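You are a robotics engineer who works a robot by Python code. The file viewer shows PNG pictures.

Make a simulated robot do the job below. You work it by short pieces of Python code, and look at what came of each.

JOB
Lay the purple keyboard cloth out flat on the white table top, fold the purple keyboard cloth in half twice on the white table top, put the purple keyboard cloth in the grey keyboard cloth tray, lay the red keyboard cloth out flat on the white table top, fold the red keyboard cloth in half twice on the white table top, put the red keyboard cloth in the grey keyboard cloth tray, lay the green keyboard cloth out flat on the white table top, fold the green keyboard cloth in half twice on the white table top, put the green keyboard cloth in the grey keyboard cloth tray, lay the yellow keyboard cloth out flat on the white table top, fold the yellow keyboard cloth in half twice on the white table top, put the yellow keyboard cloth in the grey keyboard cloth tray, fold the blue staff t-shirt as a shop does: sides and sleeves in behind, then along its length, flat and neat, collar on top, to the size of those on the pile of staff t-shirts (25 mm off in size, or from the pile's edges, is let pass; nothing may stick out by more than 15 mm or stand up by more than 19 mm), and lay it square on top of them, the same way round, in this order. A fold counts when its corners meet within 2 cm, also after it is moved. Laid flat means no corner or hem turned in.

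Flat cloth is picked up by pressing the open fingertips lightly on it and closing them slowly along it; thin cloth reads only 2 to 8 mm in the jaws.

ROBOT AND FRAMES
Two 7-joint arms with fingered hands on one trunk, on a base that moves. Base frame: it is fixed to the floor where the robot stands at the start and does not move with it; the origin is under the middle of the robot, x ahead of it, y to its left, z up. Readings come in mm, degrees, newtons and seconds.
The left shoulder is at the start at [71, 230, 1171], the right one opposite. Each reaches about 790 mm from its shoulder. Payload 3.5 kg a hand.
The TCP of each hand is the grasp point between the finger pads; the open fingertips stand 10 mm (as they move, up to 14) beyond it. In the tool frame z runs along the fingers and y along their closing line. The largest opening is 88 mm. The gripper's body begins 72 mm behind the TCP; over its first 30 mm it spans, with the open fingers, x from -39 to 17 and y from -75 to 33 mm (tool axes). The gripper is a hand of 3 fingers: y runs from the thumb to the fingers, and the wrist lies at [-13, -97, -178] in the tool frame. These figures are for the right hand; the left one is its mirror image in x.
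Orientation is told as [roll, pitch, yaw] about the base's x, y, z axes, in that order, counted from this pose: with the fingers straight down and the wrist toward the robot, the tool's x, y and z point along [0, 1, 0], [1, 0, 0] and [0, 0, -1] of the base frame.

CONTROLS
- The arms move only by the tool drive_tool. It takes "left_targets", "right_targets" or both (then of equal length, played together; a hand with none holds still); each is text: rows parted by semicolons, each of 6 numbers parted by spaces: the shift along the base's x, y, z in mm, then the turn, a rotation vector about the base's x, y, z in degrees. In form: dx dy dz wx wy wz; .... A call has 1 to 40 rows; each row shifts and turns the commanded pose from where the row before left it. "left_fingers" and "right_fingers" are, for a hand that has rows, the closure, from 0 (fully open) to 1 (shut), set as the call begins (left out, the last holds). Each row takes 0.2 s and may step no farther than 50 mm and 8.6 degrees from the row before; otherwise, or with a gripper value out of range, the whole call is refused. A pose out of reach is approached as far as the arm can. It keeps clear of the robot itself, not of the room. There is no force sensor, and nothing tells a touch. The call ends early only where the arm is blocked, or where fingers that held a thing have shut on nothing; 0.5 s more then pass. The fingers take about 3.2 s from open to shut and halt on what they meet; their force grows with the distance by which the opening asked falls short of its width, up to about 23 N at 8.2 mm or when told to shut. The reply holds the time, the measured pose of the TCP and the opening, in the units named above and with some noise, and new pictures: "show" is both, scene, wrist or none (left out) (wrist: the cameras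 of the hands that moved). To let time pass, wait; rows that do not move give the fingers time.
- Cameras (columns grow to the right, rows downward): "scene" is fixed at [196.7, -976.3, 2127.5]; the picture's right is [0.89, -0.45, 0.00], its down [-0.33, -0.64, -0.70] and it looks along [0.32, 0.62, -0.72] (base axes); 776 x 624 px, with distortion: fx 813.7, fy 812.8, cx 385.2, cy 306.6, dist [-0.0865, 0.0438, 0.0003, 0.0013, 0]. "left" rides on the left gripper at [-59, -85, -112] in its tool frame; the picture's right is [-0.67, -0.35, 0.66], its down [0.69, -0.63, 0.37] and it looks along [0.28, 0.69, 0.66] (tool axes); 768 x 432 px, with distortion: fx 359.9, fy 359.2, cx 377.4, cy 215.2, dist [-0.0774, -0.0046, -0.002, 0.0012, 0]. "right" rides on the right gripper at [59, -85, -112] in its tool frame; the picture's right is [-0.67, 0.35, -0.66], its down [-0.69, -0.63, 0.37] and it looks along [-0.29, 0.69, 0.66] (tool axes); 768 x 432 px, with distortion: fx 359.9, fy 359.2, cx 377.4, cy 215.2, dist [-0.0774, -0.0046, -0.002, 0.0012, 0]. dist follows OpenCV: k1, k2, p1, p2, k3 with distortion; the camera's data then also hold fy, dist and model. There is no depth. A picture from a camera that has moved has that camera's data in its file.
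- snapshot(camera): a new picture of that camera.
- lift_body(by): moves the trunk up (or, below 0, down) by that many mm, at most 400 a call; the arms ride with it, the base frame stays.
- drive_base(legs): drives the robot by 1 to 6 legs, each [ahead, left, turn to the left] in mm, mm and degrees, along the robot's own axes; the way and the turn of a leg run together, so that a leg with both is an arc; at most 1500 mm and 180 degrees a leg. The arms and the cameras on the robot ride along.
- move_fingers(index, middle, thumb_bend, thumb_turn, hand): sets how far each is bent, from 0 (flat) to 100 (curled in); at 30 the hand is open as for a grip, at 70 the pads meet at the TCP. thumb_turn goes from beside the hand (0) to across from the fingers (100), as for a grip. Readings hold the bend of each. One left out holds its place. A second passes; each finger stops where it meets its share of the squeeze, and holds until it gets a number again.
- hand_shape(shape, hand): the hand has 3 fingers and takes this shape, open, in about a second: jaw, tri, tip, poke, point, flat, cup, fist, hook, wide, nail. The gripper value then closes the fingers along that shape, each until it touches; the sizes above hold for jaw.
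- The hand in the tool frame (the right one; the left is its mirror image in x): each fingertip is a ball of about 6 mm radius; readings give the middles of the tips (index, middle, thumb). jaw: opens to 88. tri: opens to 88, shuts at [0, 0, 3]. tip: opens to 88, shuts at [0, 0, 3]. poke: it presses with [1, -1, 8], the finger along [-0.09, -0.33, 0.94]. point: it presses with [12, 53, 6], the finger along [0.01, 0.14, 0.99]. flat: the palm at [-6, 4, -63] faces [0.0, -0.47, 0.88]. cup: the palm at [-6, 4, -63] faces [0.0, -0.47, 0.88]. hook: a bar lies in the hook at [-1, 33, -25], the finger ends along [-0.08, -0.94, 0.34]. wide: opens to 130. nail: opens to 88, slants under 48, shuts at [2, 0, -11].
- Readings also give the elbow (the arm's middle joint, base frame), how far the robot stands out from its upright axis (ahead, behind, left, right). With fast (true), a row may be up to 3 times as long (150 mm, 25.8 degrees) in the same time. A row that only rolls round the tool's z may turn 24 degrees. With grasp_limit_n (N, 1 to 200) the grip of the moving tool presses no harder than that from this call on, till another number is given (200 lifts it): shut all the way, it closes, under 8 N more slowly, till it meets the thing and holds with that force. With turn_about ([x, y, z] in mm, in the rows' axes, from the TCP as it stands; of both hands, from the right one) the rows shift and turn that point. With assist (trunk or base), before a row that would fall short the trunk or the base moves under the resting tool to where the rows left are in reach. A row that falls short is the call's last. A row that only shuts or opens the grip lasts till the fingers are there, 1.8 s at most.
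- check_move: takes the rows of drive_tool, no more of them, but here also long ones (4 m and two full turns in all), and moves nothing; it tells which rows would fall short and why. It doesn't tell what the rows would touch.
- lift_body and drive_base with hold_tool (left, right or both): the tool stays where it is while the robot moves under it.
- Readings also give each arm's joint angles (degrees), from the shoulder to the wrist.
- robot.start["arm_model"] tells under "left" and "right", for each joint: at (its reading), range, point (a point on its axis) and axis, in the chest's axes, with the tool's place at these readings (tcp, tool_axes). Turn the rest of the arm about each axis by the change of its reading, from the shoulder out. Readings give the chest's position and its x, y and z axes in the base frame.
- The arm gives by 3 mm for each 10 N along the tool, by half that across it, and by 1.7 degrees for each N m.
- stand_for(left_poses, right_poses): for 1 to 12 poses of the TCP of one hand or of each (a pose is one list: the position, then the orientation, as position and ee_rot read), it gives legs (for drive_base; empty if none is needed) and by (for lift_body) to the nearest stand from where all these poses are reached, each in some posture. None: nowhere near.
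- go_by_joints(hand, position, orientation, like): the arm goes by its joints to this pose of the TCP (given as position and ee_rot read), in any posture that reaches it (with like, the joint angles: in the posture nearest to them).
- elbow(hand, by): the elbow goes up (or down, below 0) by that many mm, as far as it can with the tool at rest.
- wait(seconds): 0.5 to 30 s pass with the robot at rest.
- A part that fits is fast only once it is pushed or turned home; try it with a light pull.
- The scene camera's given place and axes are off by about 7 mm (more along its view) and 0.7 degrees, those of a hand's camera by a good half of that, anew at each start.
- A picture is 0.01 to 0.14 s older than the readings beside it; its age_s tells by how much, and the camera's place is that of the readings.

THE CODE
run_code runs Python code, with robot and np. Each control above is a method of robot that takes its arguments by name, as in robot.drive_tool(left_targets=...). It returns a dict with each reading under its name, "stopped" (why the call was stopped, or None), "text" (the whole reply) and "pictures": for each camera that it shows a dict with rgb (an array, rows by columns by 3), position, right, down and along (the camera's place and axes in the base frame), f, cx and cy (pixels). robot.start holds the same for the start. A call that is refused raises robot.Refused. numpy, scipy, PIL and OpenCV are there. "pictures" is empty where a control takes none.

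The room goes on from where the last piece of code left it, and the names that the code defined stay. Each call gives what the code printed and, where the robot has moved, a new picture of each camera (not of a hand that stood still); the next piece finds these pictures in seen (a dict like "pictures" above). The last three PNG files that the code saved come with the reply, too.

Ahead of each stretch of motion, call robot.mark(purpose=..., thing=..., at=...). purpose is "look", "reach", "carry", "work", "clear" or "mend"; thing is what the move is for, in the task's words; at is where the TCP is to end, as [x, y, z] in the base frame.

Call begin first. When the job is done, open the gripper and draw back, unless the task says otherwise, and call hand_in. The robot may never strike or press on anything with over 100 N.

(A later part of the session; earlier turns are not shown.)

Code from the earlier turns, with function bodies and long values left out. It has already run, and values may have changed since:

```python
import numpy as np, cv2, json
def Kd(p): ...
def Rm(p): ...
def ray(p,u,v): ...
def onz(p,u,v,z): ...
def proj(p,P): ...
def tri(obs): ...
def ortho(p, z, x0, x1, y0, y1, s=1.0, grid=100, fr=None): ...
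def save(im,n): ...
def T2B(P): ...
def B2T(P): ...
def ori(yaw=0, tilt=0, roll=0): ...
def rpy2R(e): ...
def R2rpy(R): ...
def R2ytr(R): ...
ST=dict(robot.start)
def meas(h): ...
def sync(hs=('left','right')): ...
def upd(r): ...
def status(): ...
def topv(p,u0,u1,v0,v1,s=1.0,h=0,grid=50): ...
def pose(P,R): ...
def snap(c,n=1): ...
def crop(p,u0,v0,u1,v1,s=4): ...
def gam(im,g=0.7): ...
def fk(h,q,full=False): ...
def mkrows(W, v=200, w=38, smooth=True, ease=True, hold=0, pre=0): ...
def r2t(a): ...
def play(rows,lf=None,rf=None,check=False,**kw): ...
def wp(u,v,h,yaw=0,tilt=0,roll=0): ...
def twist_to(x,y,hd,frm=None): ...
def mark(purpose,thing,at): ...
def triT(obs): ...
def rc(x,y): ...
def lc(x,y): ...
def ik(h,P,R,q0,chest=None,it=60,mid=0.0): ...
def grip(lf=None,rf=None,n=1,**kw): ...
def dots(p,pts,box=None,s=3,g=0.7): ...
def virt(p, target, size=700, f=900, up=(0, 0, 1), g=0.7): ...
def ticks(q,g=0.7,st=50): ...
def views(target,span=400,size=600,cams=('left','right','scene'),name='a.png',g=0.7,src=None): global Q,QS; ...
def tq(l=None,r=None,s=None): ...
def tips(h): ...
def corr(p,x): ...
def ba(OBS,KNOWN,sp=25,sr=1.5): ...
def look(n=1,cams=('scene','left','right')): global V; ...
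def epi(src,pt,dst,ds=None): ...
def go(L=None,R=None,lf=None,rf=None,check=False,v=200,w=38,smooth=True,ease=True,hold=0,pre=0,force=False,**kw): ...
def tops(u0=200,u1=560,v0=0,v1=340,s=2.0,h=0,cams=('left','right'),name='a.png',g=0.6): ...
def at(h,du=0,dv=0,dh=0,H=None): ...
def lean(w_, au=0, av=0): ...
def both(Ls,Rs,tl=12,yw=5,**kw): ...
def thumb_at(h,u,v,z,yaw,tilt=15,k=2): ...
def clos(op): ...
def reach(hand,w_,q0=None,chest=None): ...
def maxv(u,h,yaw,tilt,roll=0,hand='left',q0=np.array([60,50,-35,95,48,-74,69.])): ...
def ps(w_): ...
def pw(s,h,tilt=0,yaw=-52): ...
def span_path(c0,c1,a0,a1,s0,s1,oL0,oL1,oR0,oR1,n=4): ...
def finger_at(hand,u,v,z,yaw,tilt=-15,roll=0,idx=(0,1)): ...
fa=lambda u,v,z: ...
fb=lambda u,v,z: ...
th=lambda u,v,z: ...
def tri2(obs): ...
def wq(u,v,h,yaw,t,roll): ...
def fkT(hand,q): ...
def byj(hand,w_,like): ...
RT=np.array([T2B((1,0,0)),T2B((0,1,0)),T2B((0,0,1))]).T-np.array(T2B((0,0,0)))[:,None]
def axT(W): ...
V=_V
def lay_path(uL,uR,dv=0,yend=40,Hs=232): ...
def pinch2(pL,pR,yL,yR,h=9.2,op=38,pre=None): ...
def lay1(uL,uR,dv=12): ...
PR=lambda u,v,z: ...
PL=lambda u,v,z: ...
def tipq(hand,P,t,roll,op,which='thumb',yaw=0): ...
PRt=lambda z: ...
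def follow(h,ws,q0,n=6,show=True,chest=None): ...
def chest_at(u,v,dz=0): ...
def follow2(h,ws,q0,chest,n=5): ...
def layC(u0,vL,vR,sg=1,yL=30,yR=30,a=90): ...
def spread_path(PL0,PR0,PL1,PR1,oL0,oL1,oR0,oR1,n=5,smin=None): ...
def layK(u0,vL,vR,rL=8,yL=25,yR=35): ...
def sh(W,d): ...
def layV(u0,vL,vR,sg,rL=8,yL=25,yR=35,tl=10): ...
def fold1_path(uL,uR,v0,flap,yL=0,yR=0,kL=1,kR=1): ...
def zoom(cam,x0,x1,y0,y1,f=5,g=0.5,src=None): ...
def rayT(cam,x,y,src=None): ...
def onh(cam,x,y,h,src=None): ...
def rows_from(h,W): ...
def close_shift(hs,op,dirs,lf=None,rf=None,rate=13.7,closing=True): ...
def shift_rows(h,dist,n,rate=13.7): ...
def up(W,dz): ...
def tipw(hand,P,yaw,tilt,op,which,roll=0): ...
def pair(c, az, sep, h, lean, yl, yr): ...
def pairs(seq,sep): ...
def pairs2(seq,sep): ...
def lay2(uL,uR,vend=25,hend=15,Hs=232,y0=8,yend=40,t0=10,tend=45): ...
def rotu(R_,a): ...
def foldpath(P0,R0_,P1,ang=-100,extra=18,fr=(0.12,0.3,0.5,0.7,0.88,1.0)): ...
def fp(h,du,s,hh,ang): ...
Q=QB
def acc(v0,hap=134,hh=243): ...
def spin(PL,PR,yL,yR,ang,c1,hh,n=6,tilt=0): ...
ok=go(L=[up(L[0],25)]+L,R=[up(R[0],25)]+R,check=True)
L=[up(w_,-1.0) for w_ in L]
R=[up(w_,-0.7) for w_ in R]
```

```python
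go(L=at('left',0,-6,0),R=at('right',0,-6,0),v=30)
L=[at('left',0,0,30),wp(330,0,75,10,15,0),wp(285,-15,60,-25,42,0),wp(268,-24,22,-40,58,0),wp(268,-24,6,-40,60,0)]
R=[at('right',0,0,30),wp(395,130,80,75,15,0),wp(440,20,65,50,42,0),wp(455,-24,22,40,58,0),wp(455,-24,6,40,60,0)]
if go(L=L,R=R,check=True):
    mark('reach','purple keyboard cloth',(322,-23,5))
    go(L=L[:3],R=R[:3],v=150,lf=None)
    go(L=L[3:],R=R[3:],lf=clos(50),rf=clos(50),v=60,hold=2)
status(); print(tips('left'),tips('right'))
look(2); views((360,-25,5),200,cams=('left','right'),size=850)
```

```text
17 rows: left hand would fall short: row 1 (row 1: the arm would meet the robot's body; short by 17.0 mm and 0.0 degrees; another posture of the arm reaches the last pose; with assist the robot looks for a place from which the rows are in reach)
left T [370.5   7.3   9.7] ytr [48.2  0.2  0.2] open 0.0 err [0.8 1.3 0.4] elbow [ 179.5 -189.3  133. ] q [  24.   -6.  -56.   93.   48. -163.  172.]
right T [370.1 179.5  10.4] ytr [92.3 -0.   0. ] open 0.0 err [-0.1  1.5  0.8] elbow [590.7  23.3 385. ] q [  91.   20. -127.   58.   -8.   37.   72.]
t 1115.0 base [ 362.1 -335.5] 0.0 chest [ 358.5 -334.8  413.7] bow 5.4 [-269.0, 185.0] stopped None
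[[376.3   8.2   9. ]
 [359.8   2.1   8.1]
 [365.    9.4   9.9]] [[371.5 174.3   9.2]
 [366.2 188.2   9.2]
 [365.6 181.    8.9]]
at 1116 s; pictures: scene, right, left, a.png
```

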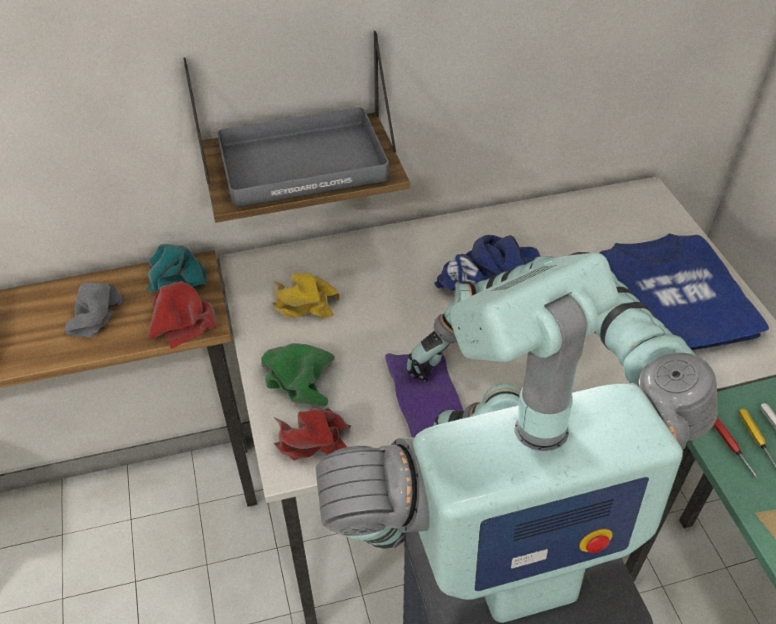

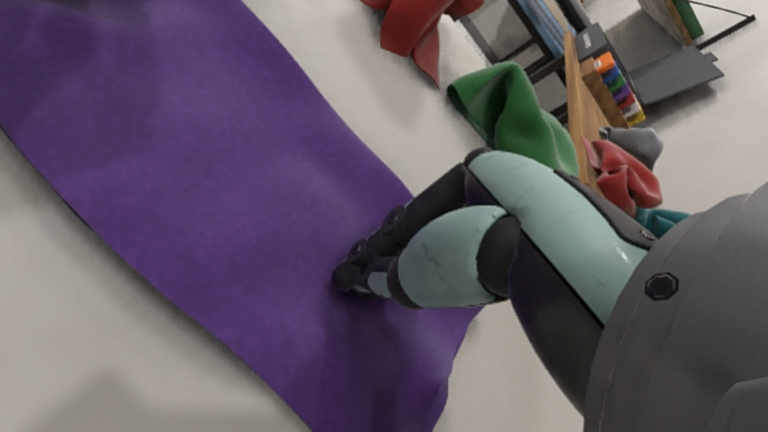

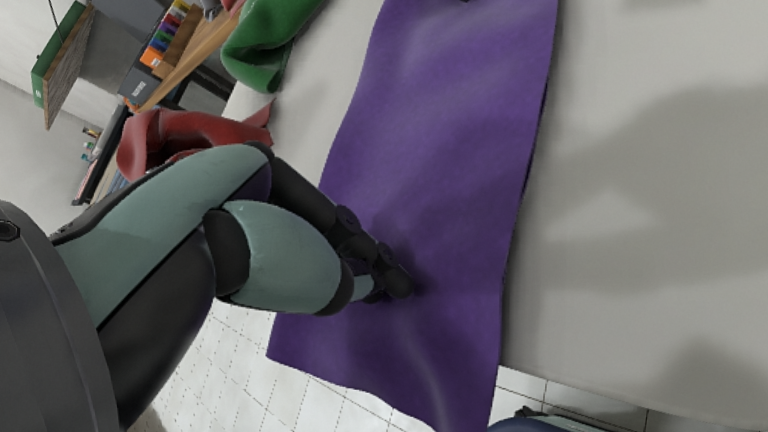

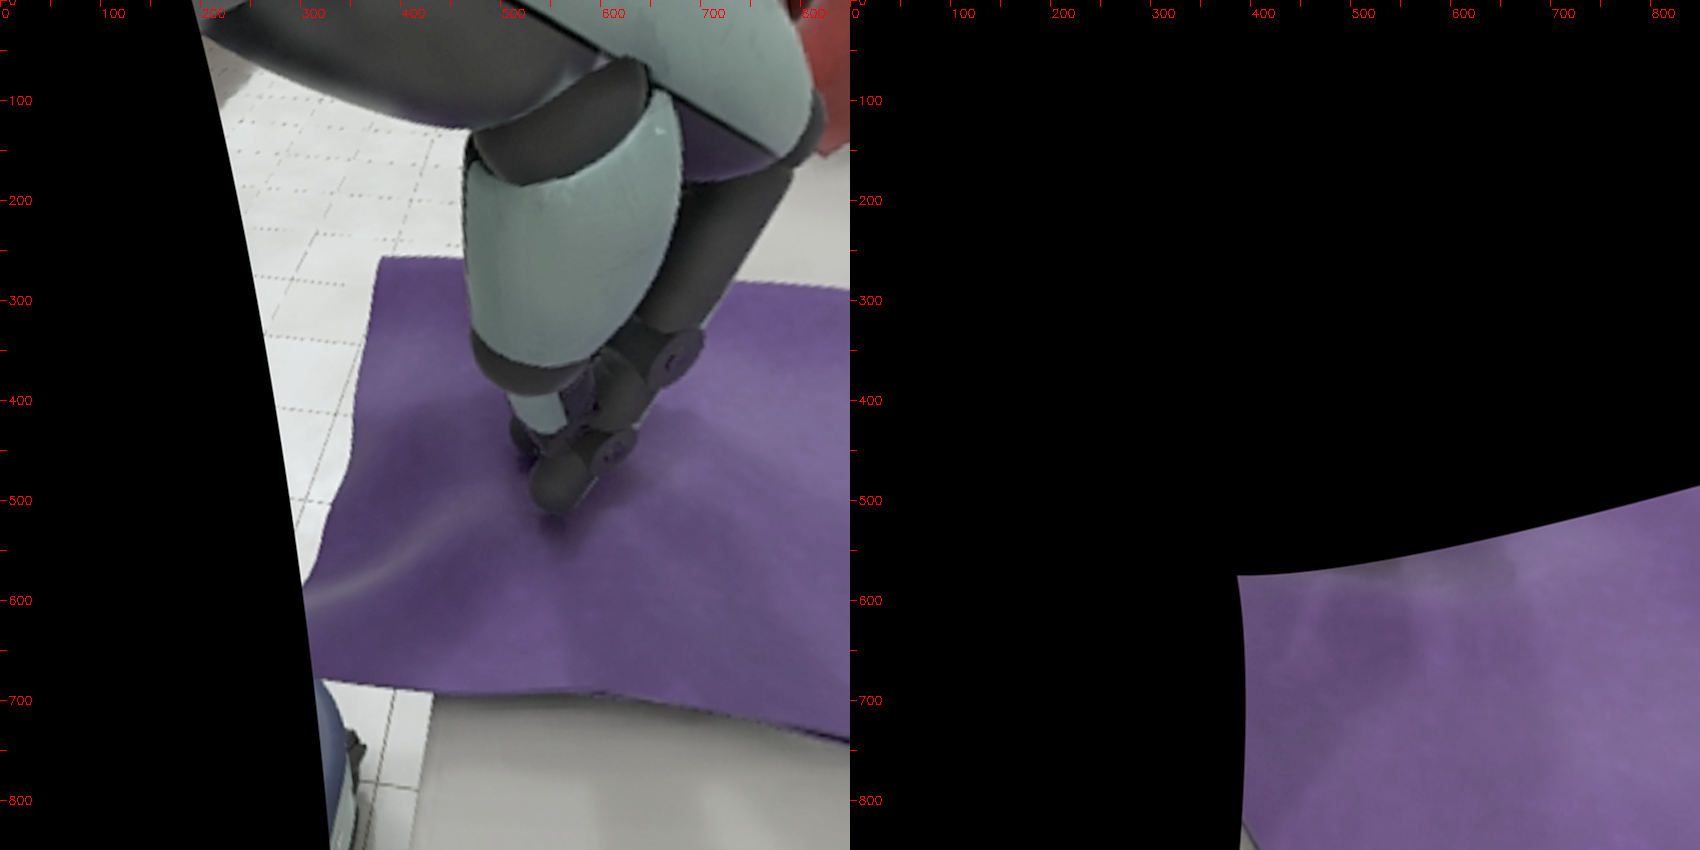

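```python
Rr=[at('right',0,0,12),wp(375,170,45,88,3,0),wp(395,130,80,75,15,0),wp(440,20,65,50,42,0),wp(455,-24,22,40,58,0),wp(455,-24,6,40,60,0)]
for a,b in((wp(370,8,22,47,0,0),wp(360,20,45,35,0,0)),(wp(369,10,20,46,-2,0),wp(355,25,45,30,-3,0)),(wp(368,9,20,44,-2,-2),wp(345,25,45,25,-3,-5)),(wp(368,12,18,44,-4,-3),wp(345,30,45,20,-5,-8))):
    Ll=[a,b,wp(315,15,75,-8,15,0),wp(285,-15,60,-28,42,0),wp(268,-24,22,-40,58,0),wp(268,-24,6,-40,60,0)]
    if go(L=Ll,R=Rr,check=True): break
```

```text
17 rows: every row is in reach
at 1118 s; pictures: scene
```

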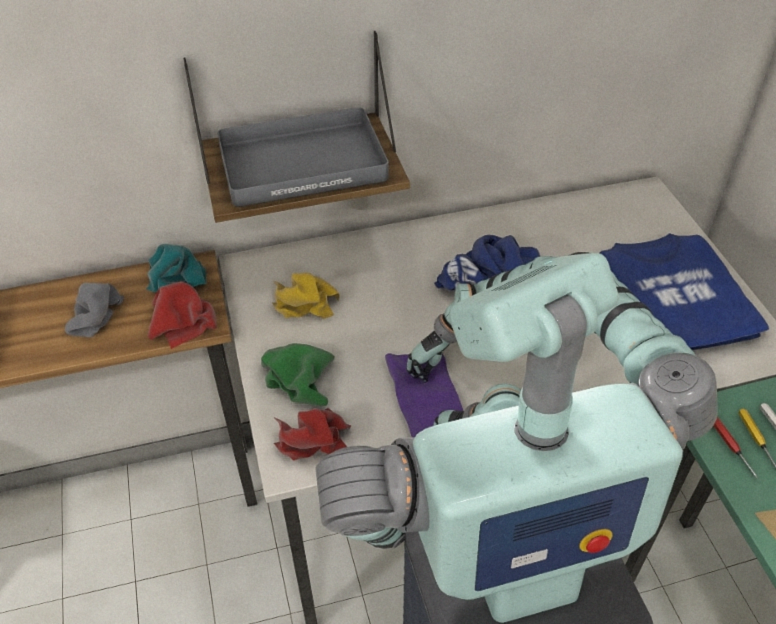

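```python
mark('reach','purple keyboard cloth',(322,-23,5))
go(L=Ll[:2],R=Rr[:2],v=[40,100],w=30)
go(L=Ll[2:],R=Rr[2:],lf=clos(50),rf=clos(50),v=[150,150,100,50],hold=1)
status(); print(tips('left'),tips('right'))
look(2); views((360,-25,5),200,cams=('left','right'),size=850)
```

```text
left T [267.4 -23.1   5.2] ytr [-40.   60.   -0.1] open 49.0 err [-0.6  0.9 -0.8] elbow [ -55.  -122.9  228. ] q [  42.   45. -116.  101.  -63.  -94.  165.]
right T [454.8 -23.3   5.8] ytr [40.1 60.   0. ] open 48.8 err [-0.2  0.7 -0.2] elbow [ 667.4 -417.3  141. ] q [-22.  16. -21. 100. -46.  42.  28.]
t 1124.1 base [ 362.1 -335.5] 0.0 chest [ 357.8 -336.4  413.8] bow 5.3 [-269.0, 185.0] stopped None
[[282.7 -12.8  29.9]
 [272.6  -3.3  30.1]
 [258.2 -33.4 -22.8]] [[439.6 -12.6  31.6]
 [450.2  -3.4  31.7]
 [464.7 -33.7 -22.6]]
at 1124 s; pictures: scene, right, left, a.png
```

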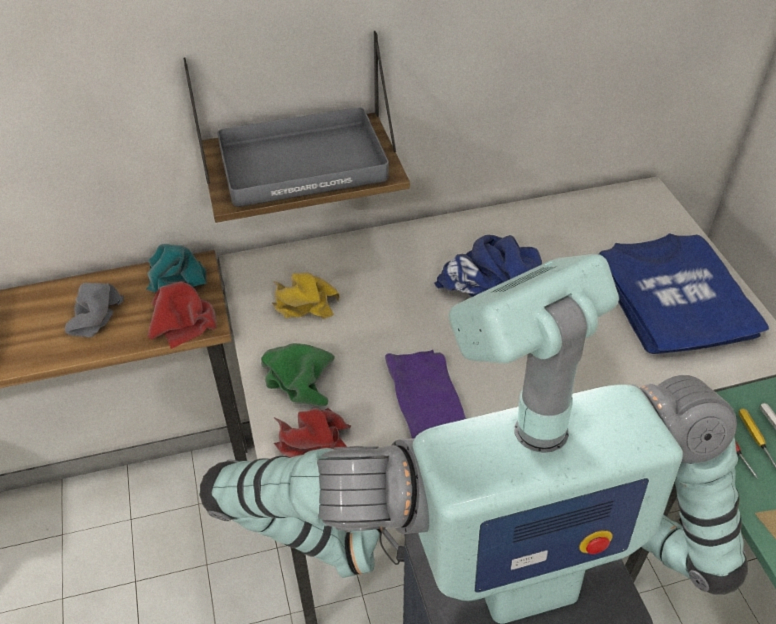

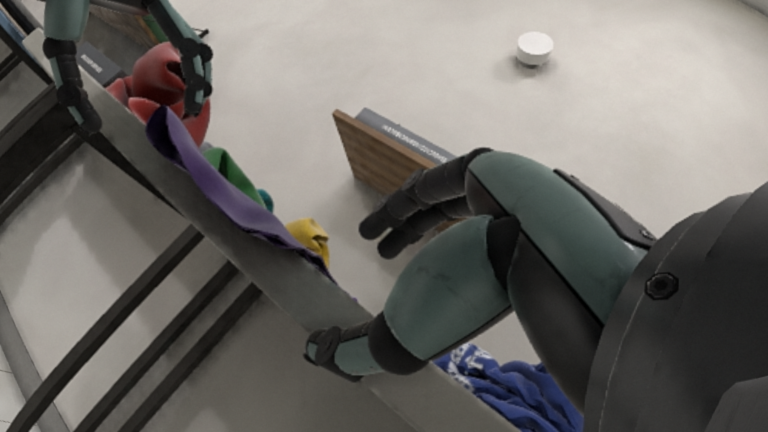

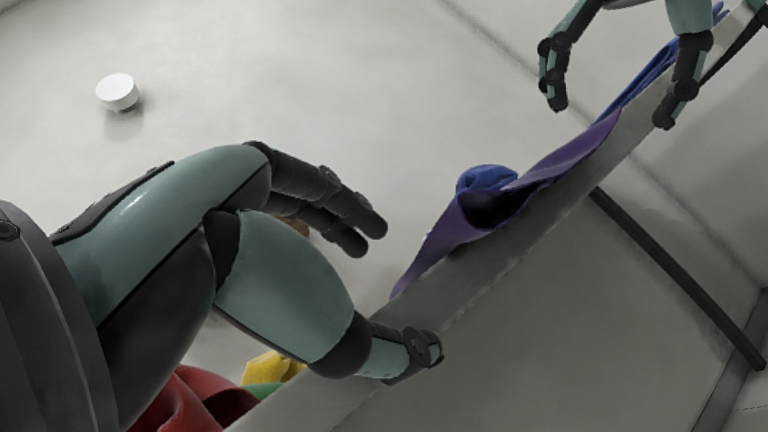

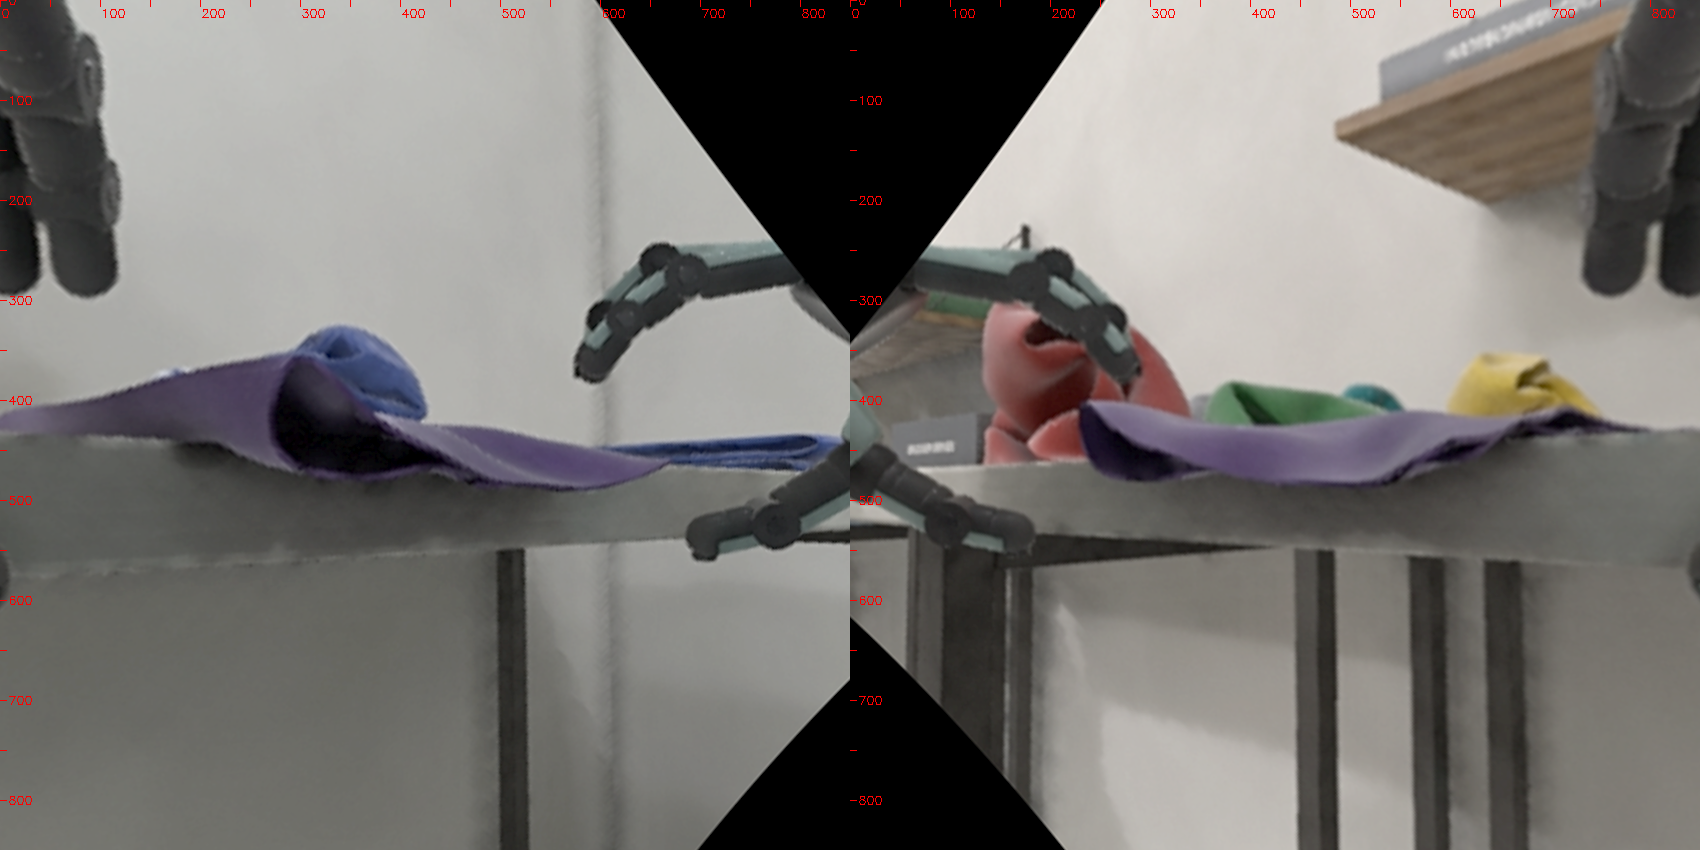

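```python
print('crease top',tq(l=(293,358),r=(236,403)))
print('crease bot',tq(l=(283,463),r=(250,465)))
print('corner',tq(l=(668,464),r=(770,430)),tq(l=(668,464),r=(720,410)),tq(l=(668,464),r=(690,412)))
print('mid',tq(l=(590,490),r=(530,484)),tq(l=(480,485),r=(370,475)))
views((410,-30,0),70,cams=('left','right'),size=800)
```

```text
crease top (array([309.6, -44. ,  12.6]), [0.3, 0.3])
crease bot (array([310.6, -39.9,  -4.8]), [1.0, 1.0])
corner (array([446.4, -36.8,  -1.4]), [0.7, 0.7]) (array([440.2, -40.7,   0.1]), [2.4, 2.4]) (array([436.3, -43. ,  -0.2]), [2.4, 2.4])
mid (array([402.7, -40.7,  -9.5]), [0.5, 0.5]) (array([360.2, -42.5,  -8.1]), [1.2, 1.2])
at 1124 s; pictures: a.png
```

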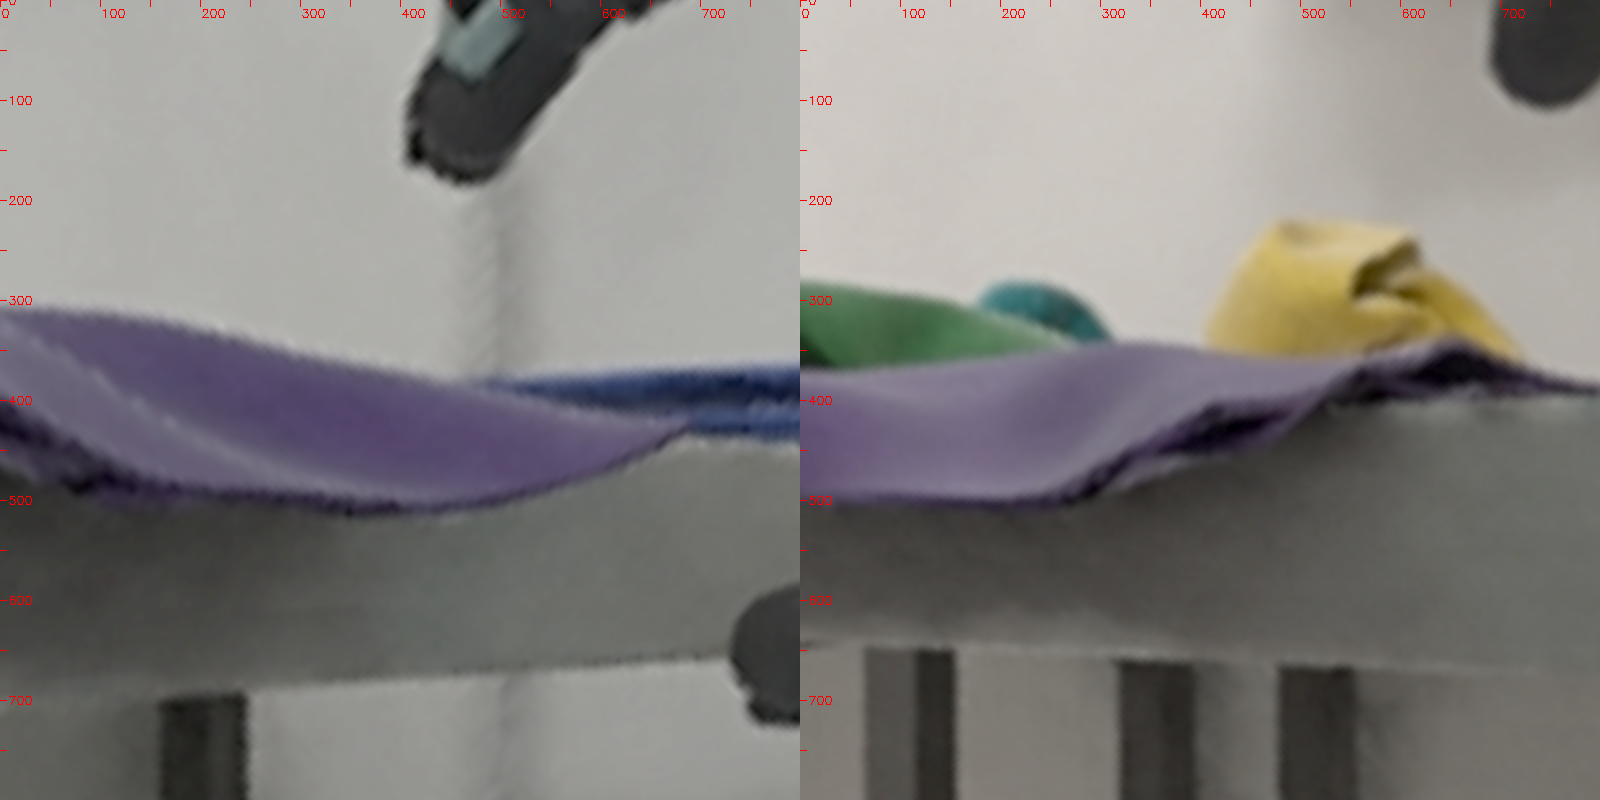

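```python
print('top corner',tq(l=(690,428),r=(425,405)))
print('bot corner',tq(l=(660,445),r=(455,452)))
look(4); tops(250,480,-70,300,2.5,h=3,cams=('scene',))
```

```text
top corner (array([425.4, -50.2,  -2.1]), [0.3, 0.3])
bot corner (array([425.9, -46.8,  -4.5]), [0.7, 0.7])
at 1124 s; pictures: a.png
```

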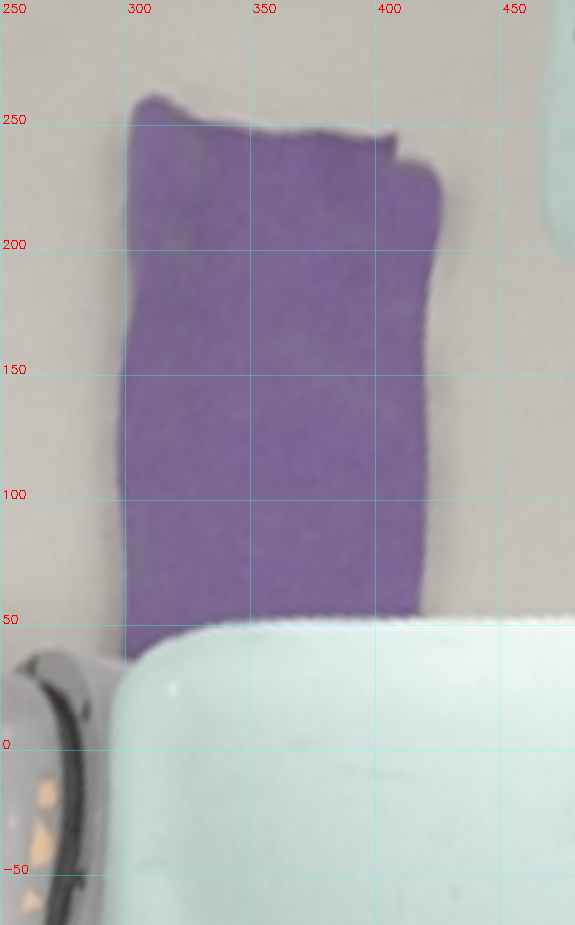

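```python
mark('mend','purple keyboard cloth',(315,250,35))
L=[wp(262,-24,55,-38,52,0),wp(275,30,95,-20,20,0),wp(300,135,95,0,-15,0)]
R=[wp(462,-24,55,42,52,0),wp(470,30,95,55,30,0),wp(440,120,95,75,20,0)]
go(L=L,R=R,check=True)
print(follow('right',R+[wp(395,150,12,80,20,0)],ST['right_joint angles']))
```

```text
13 rows: every row is in reach
[-20.  30. -27. 117. -46.  17.  50.] 0.1
[ 33.  69. -67. 127. -13. -16.  76.] 0.1
[  78.   58. -102.  101.   -5.   13.   71.] 0.0
[ 70.  40. -99.  75.  -9.  25.  64.] 0.0
(array([ 69.8,  39.7, -99.2,  75. ,  -9.5,  24.8,  63.5]), np.float64(0.24552066867698924))
at 1124 s; pictures: scene
```

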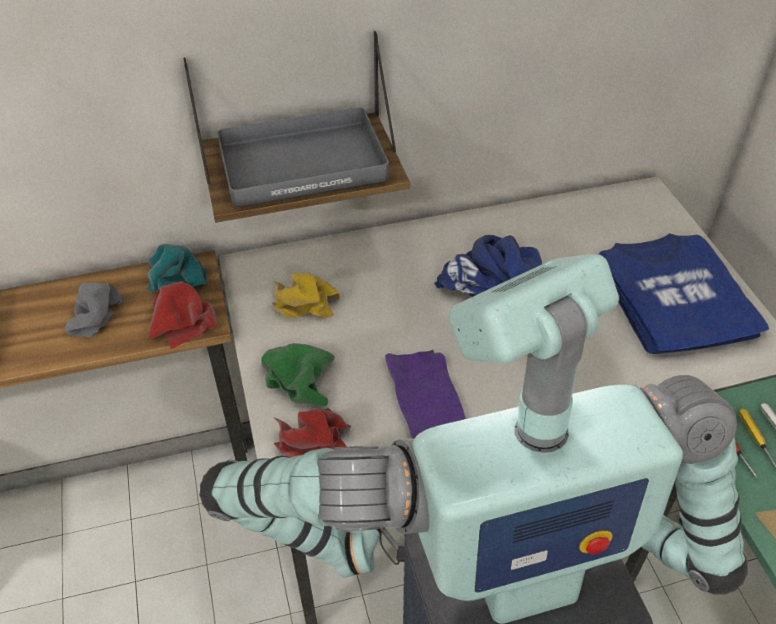

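```python
go(L=L,R=R,v=150)
r=upd(robot.drive_base(legs=[[110,0,0]])); sync()
L=[wp(305,285,60,0,-38,0)]; R=[wp(440,240,60,78,20,0)]
if go(L=L,R=R,check=True): go(L=L,R=R,v=120,hold=1)
status(); look(3)
tops(270,460,170,300,4.0,h=2)
views((360,245,8),160,cams=('left','right'),size=850,name='b.png')
```

```text
5 rows: every row is in reach
left T [305.2 284.9  60.2] ytr [  0.1 -38.   -0.3] open 49.0 err [ 0.2 -0.1  0.2] elbow [ 93.1 121.6 342. ] q [ 77.  25. -79.  61. 108. -90.  78.]
right T [439.7 240.   60.6] ytr [77.8 20.2  0.1] open 48.8 err [-0.3 -0.   0.6] elbow [768.   74.6 373. ] q [  74.   54. -101.   93.   -6.   19.   65.]
t 1131.0 base [ 361.  -227.5] -0.1 chest [ 358.9 -224.   413.4] bow 5.5 [-269.0, 185.0] stopped None
at 1131 s; pictures: scene, right, left, a.png, b.png
```

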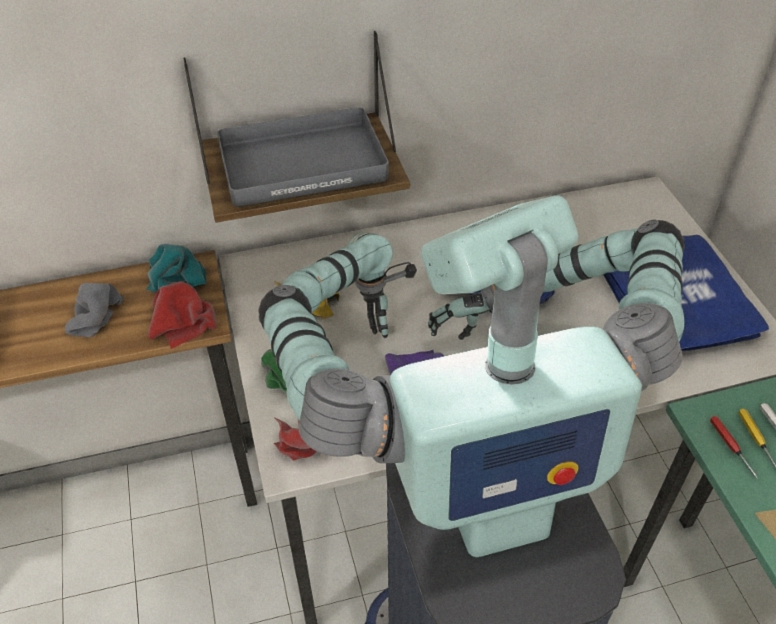

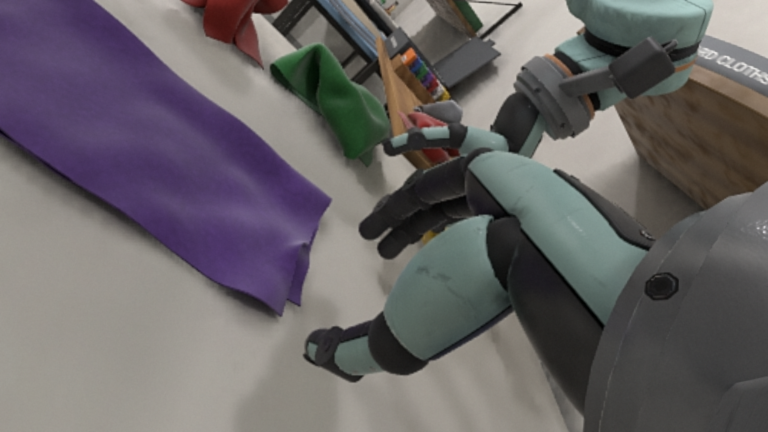

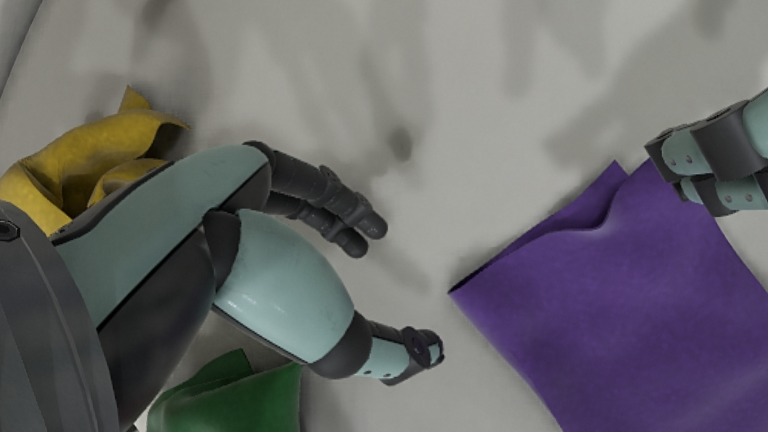

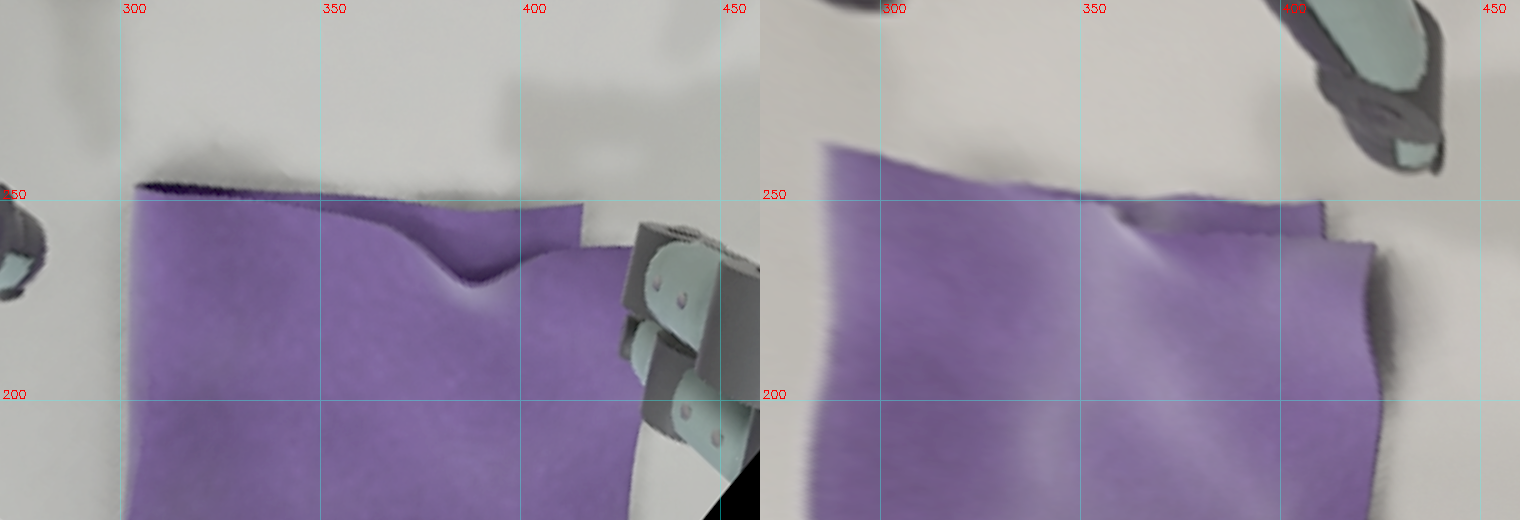

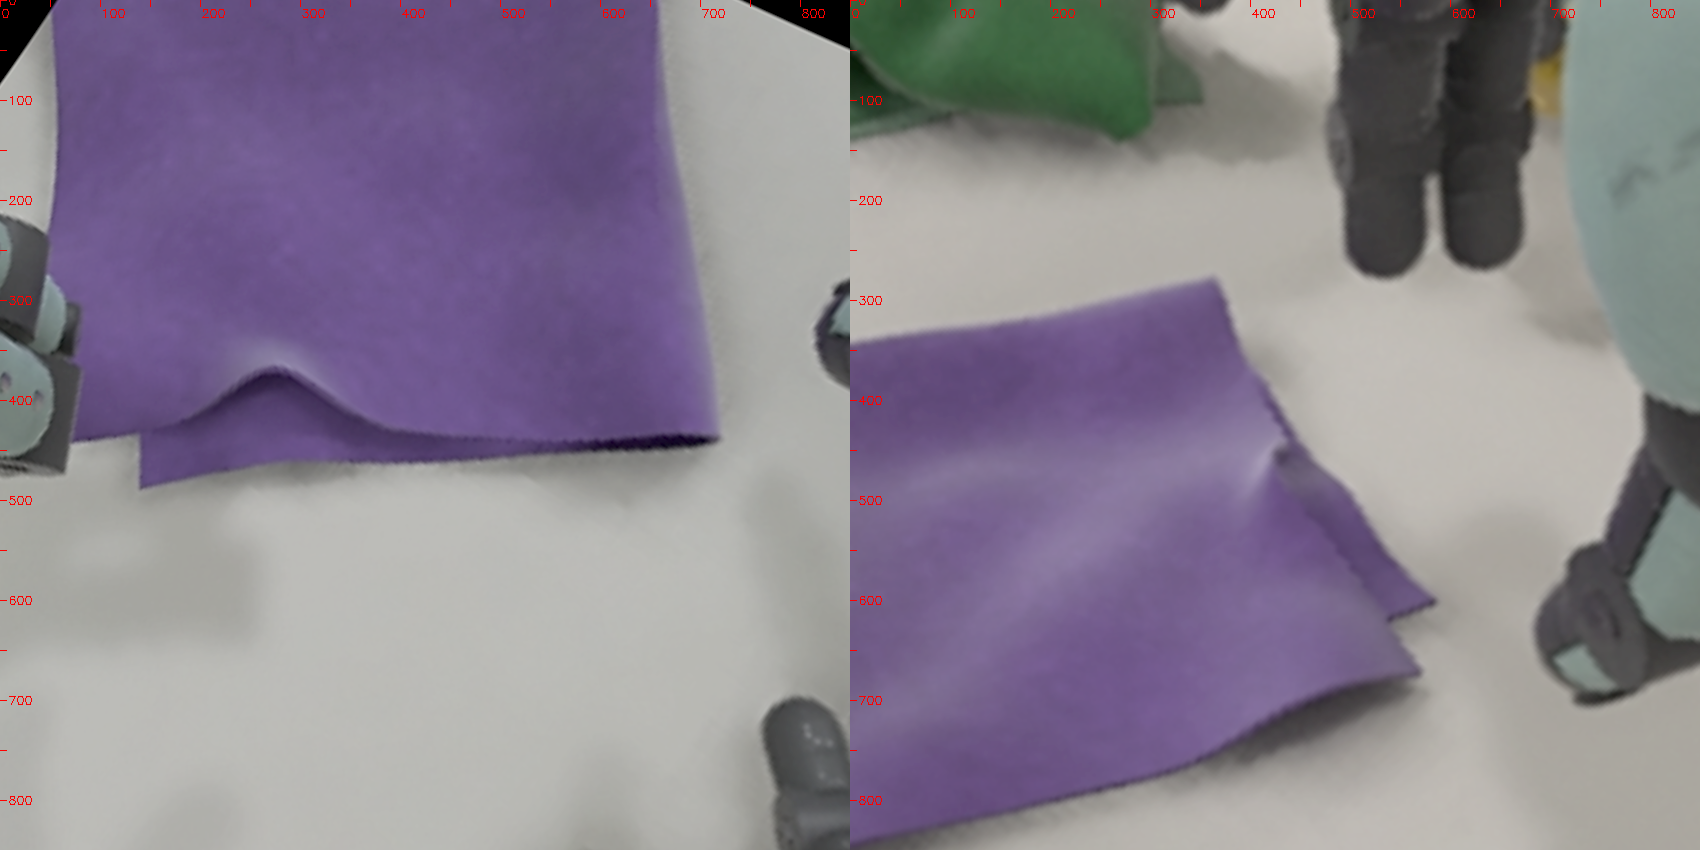

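```python
print('crease',tq(l=(718,438),r=(365,278)))
print('ruck',tq(l=(275,367),r=(428,445)))
print('L1',tq(l=(139,489),r=(587,602)))
print('notch',tq(l=(140,433),r=(538,620)))
for hh in(1,3,5,7): print(hh,onh('right',571,673,hh,src=Q))
print('top edge',tq(l=(600,438),r=(390,350)),tq(l=(450,436),r=(412,400)))
print(B2T(V['left']['position']))
views((325,250,8),70,cams=('left',),size=900,g=0.5)
```

```text
crease (array([307.4, 255.4,  13. ]), [0.2, 0.2])
ruck (array([385.2, 233.8,  21.8]), [0.3, 0.3])
L1 (array([414.3, 248.8,   5. ]), [1.2, 1.2])
notch (array([414. , 238.9,   4.9]), [0.2, 0.2])
1 [422.8 239.6   1. ]
3 [424.6 238.4   3. ]
5 [426.3 237.2   5. ]
7 [428.1 236.    7. ]
top edge (array([327.7, 251.8,   6.2]), [0.5, 0.5]) (array([354.8, 246.6,   9.8]), [1.7, 1.7])
[365.2 285.6 205.5]
at 1131 s; pictures: a.png
```

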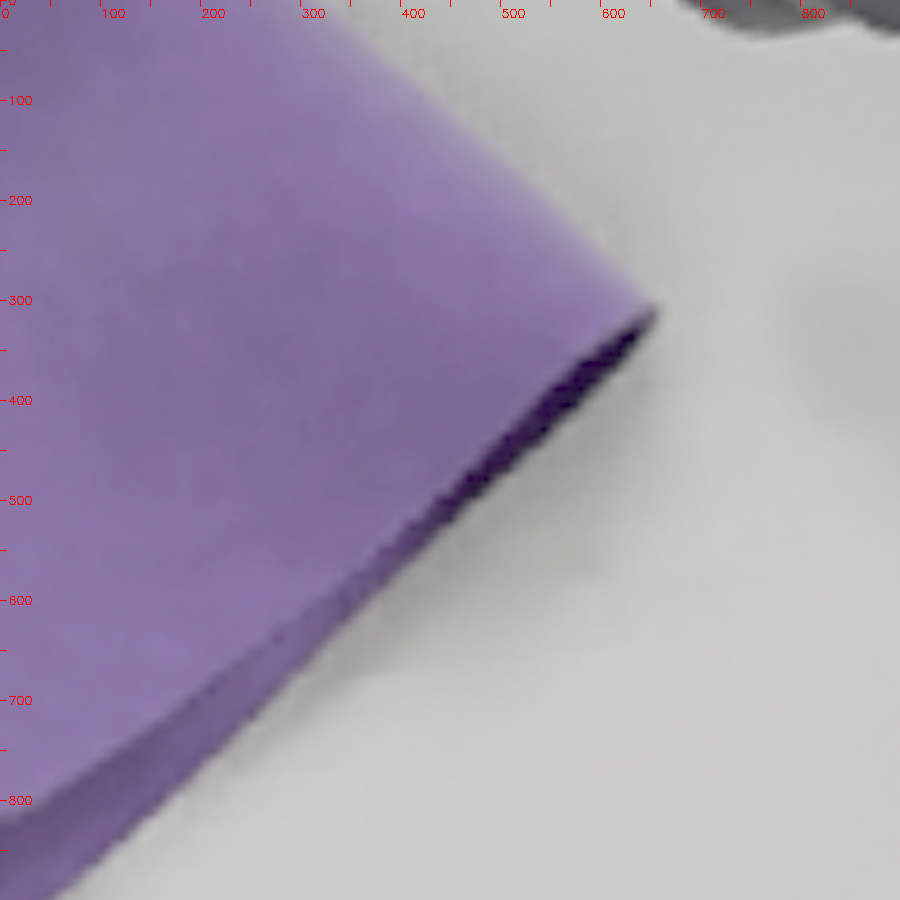

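```python
r=upd(robot.hand_shape(shape='poke',hand='right'))
r=upd(robot.move_fingers(hand='left',index=85,middle=48,thumb_bend=35))
print(ST['left_fingertips'],ST['right_fingertips'])
def place(hand,k,P,yaw,tilt,roll=0,off=None):
    W=wp(0,0,0,yaw,tilt,roll); M=RT.T@W[1]; off=np.array(ST[hand+'_fingertips'][k],float) if off is None else np.array(off,float)
    return wp(*(np.array(P,float)-M@off),yaw,tilt,roll)
L=[place('left',1,(325,280,22),0,-40),place('left',1,(325,268,11),0,-40)]
R=[place('right',0,(404,245,25),78,20,10),place('right',0,(404,244.5,12),78,20,10)]
if go(L=L,R=R,check=True): go(L=L,R=R,v=[80,40],hold=1)
print(tips('left'),tips('right')); look(3)
views((360,245,8),160,cams=('left','right'),size=850,name='b.png')
```

```text
[[-3.6, -9.1, -9.9], [8.8, 30.8, 3.6], [2.7, -44.9, 2.8]] [[2.4, 0.0, 3.1], [-8.0, -3.6, -39.6], [5.1, -1.6, -34.0]]
3 rows: every row is in reach
[[339.2 248.6  57.8]
 [325.2 267.5  10.8]
 [331.7 210.   60. ]] [[403.6 245.2  12.2]
 [424.1 258.8  48.8]
 [418.3 245.9  46.4]]
at 1136 s; pictures: scene, right, left, b.png
```

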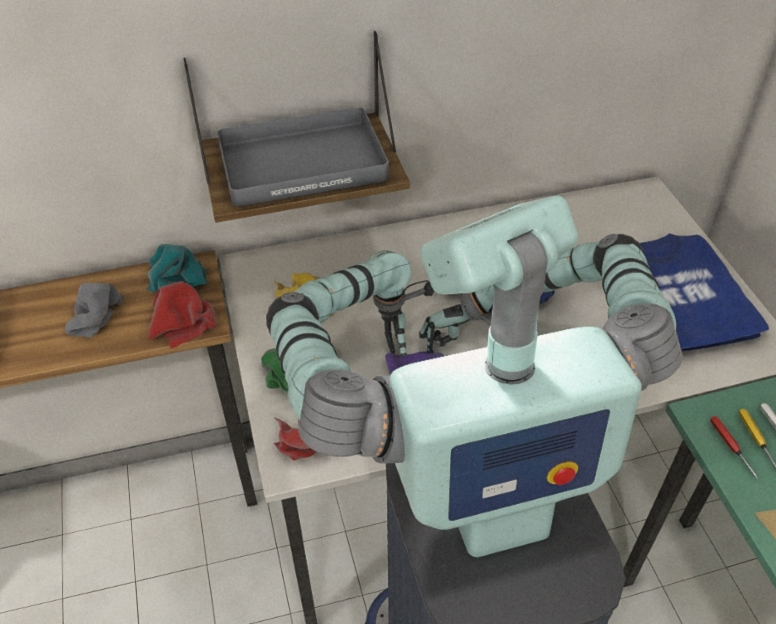

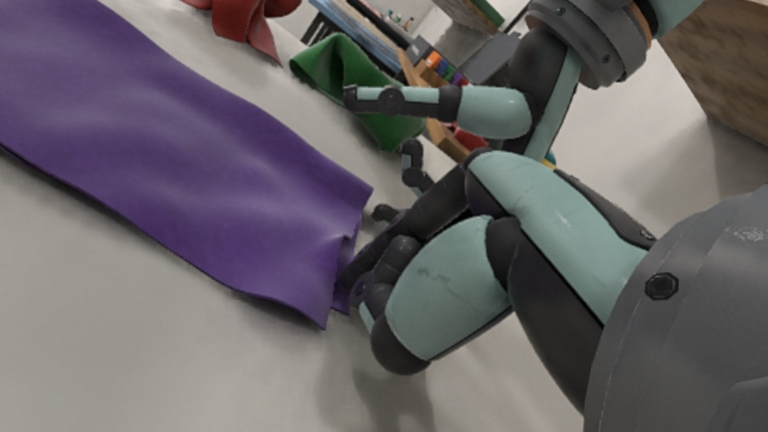

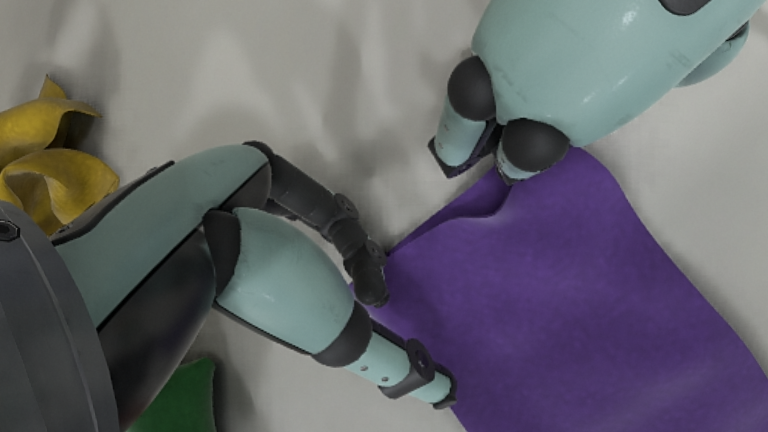

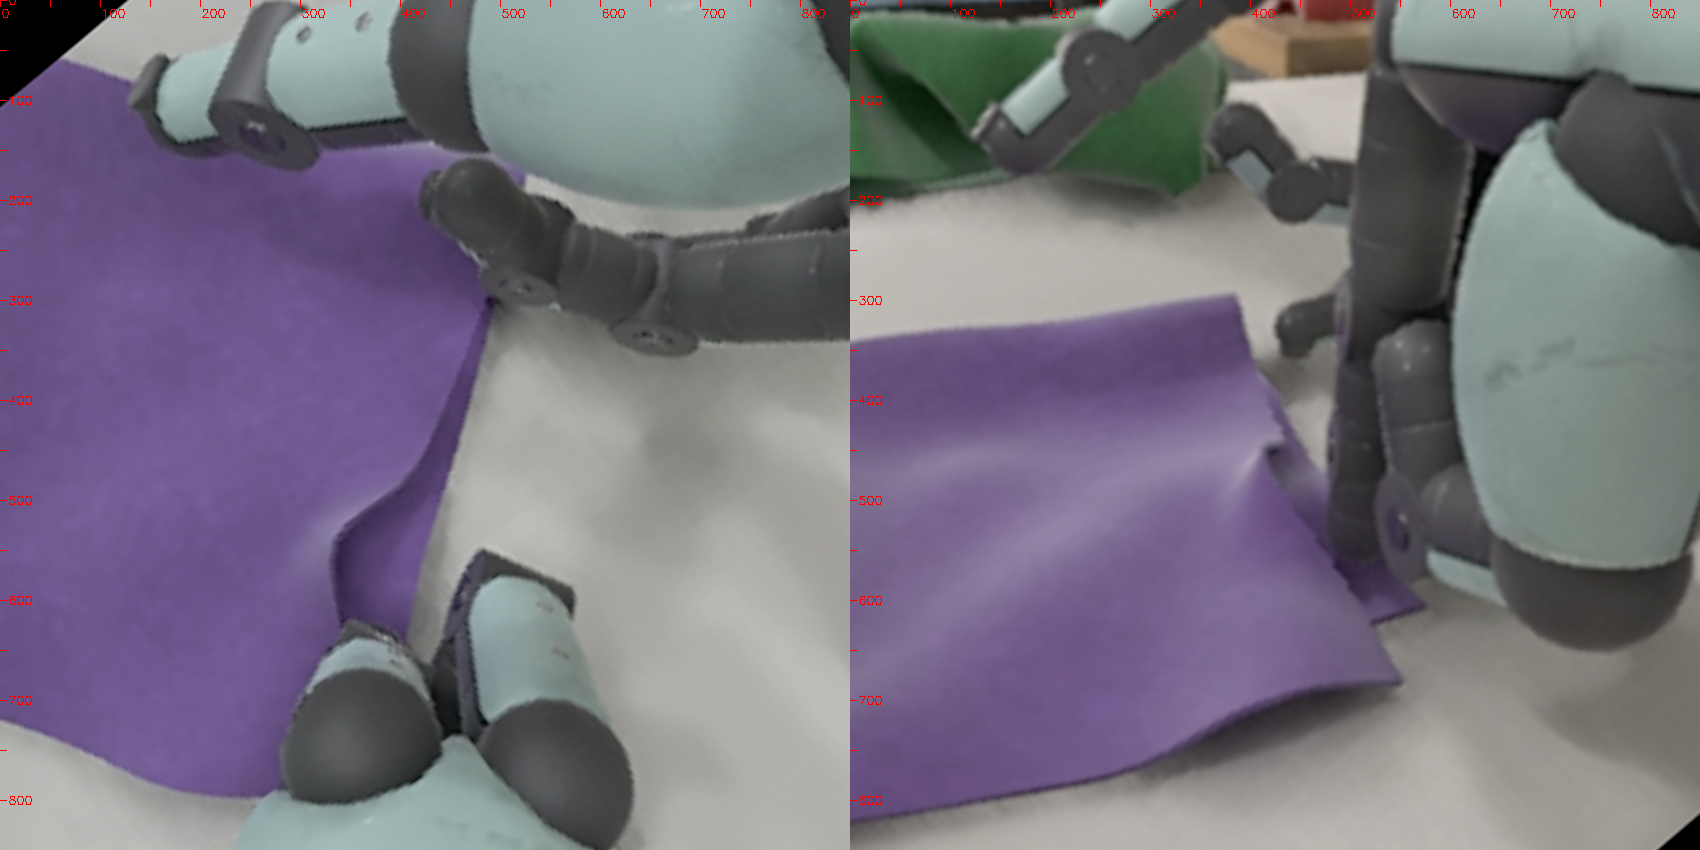

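```python
go(L=at('left',-5,-4,-2.6),R=at('right',0,0,-6.2),v=30)
go(L=at('left',0,-17,0),v=25,hold=1)
print(tips('left'),tips('right')); look(3)
views((340,245,8),120,cams=('left','right'),size=850,name='b.png')
```

```text
[[333.7 227.6  55.7]
 [319.8 246.6   8.7]
 [326.3 189.   57.8]] [[404.3 246.    6.9]
 [423.5 258.5  42.9]
 [419.7 245.4  40.6]]
at 1138 s; pictures: scene, right, left, b.png
```

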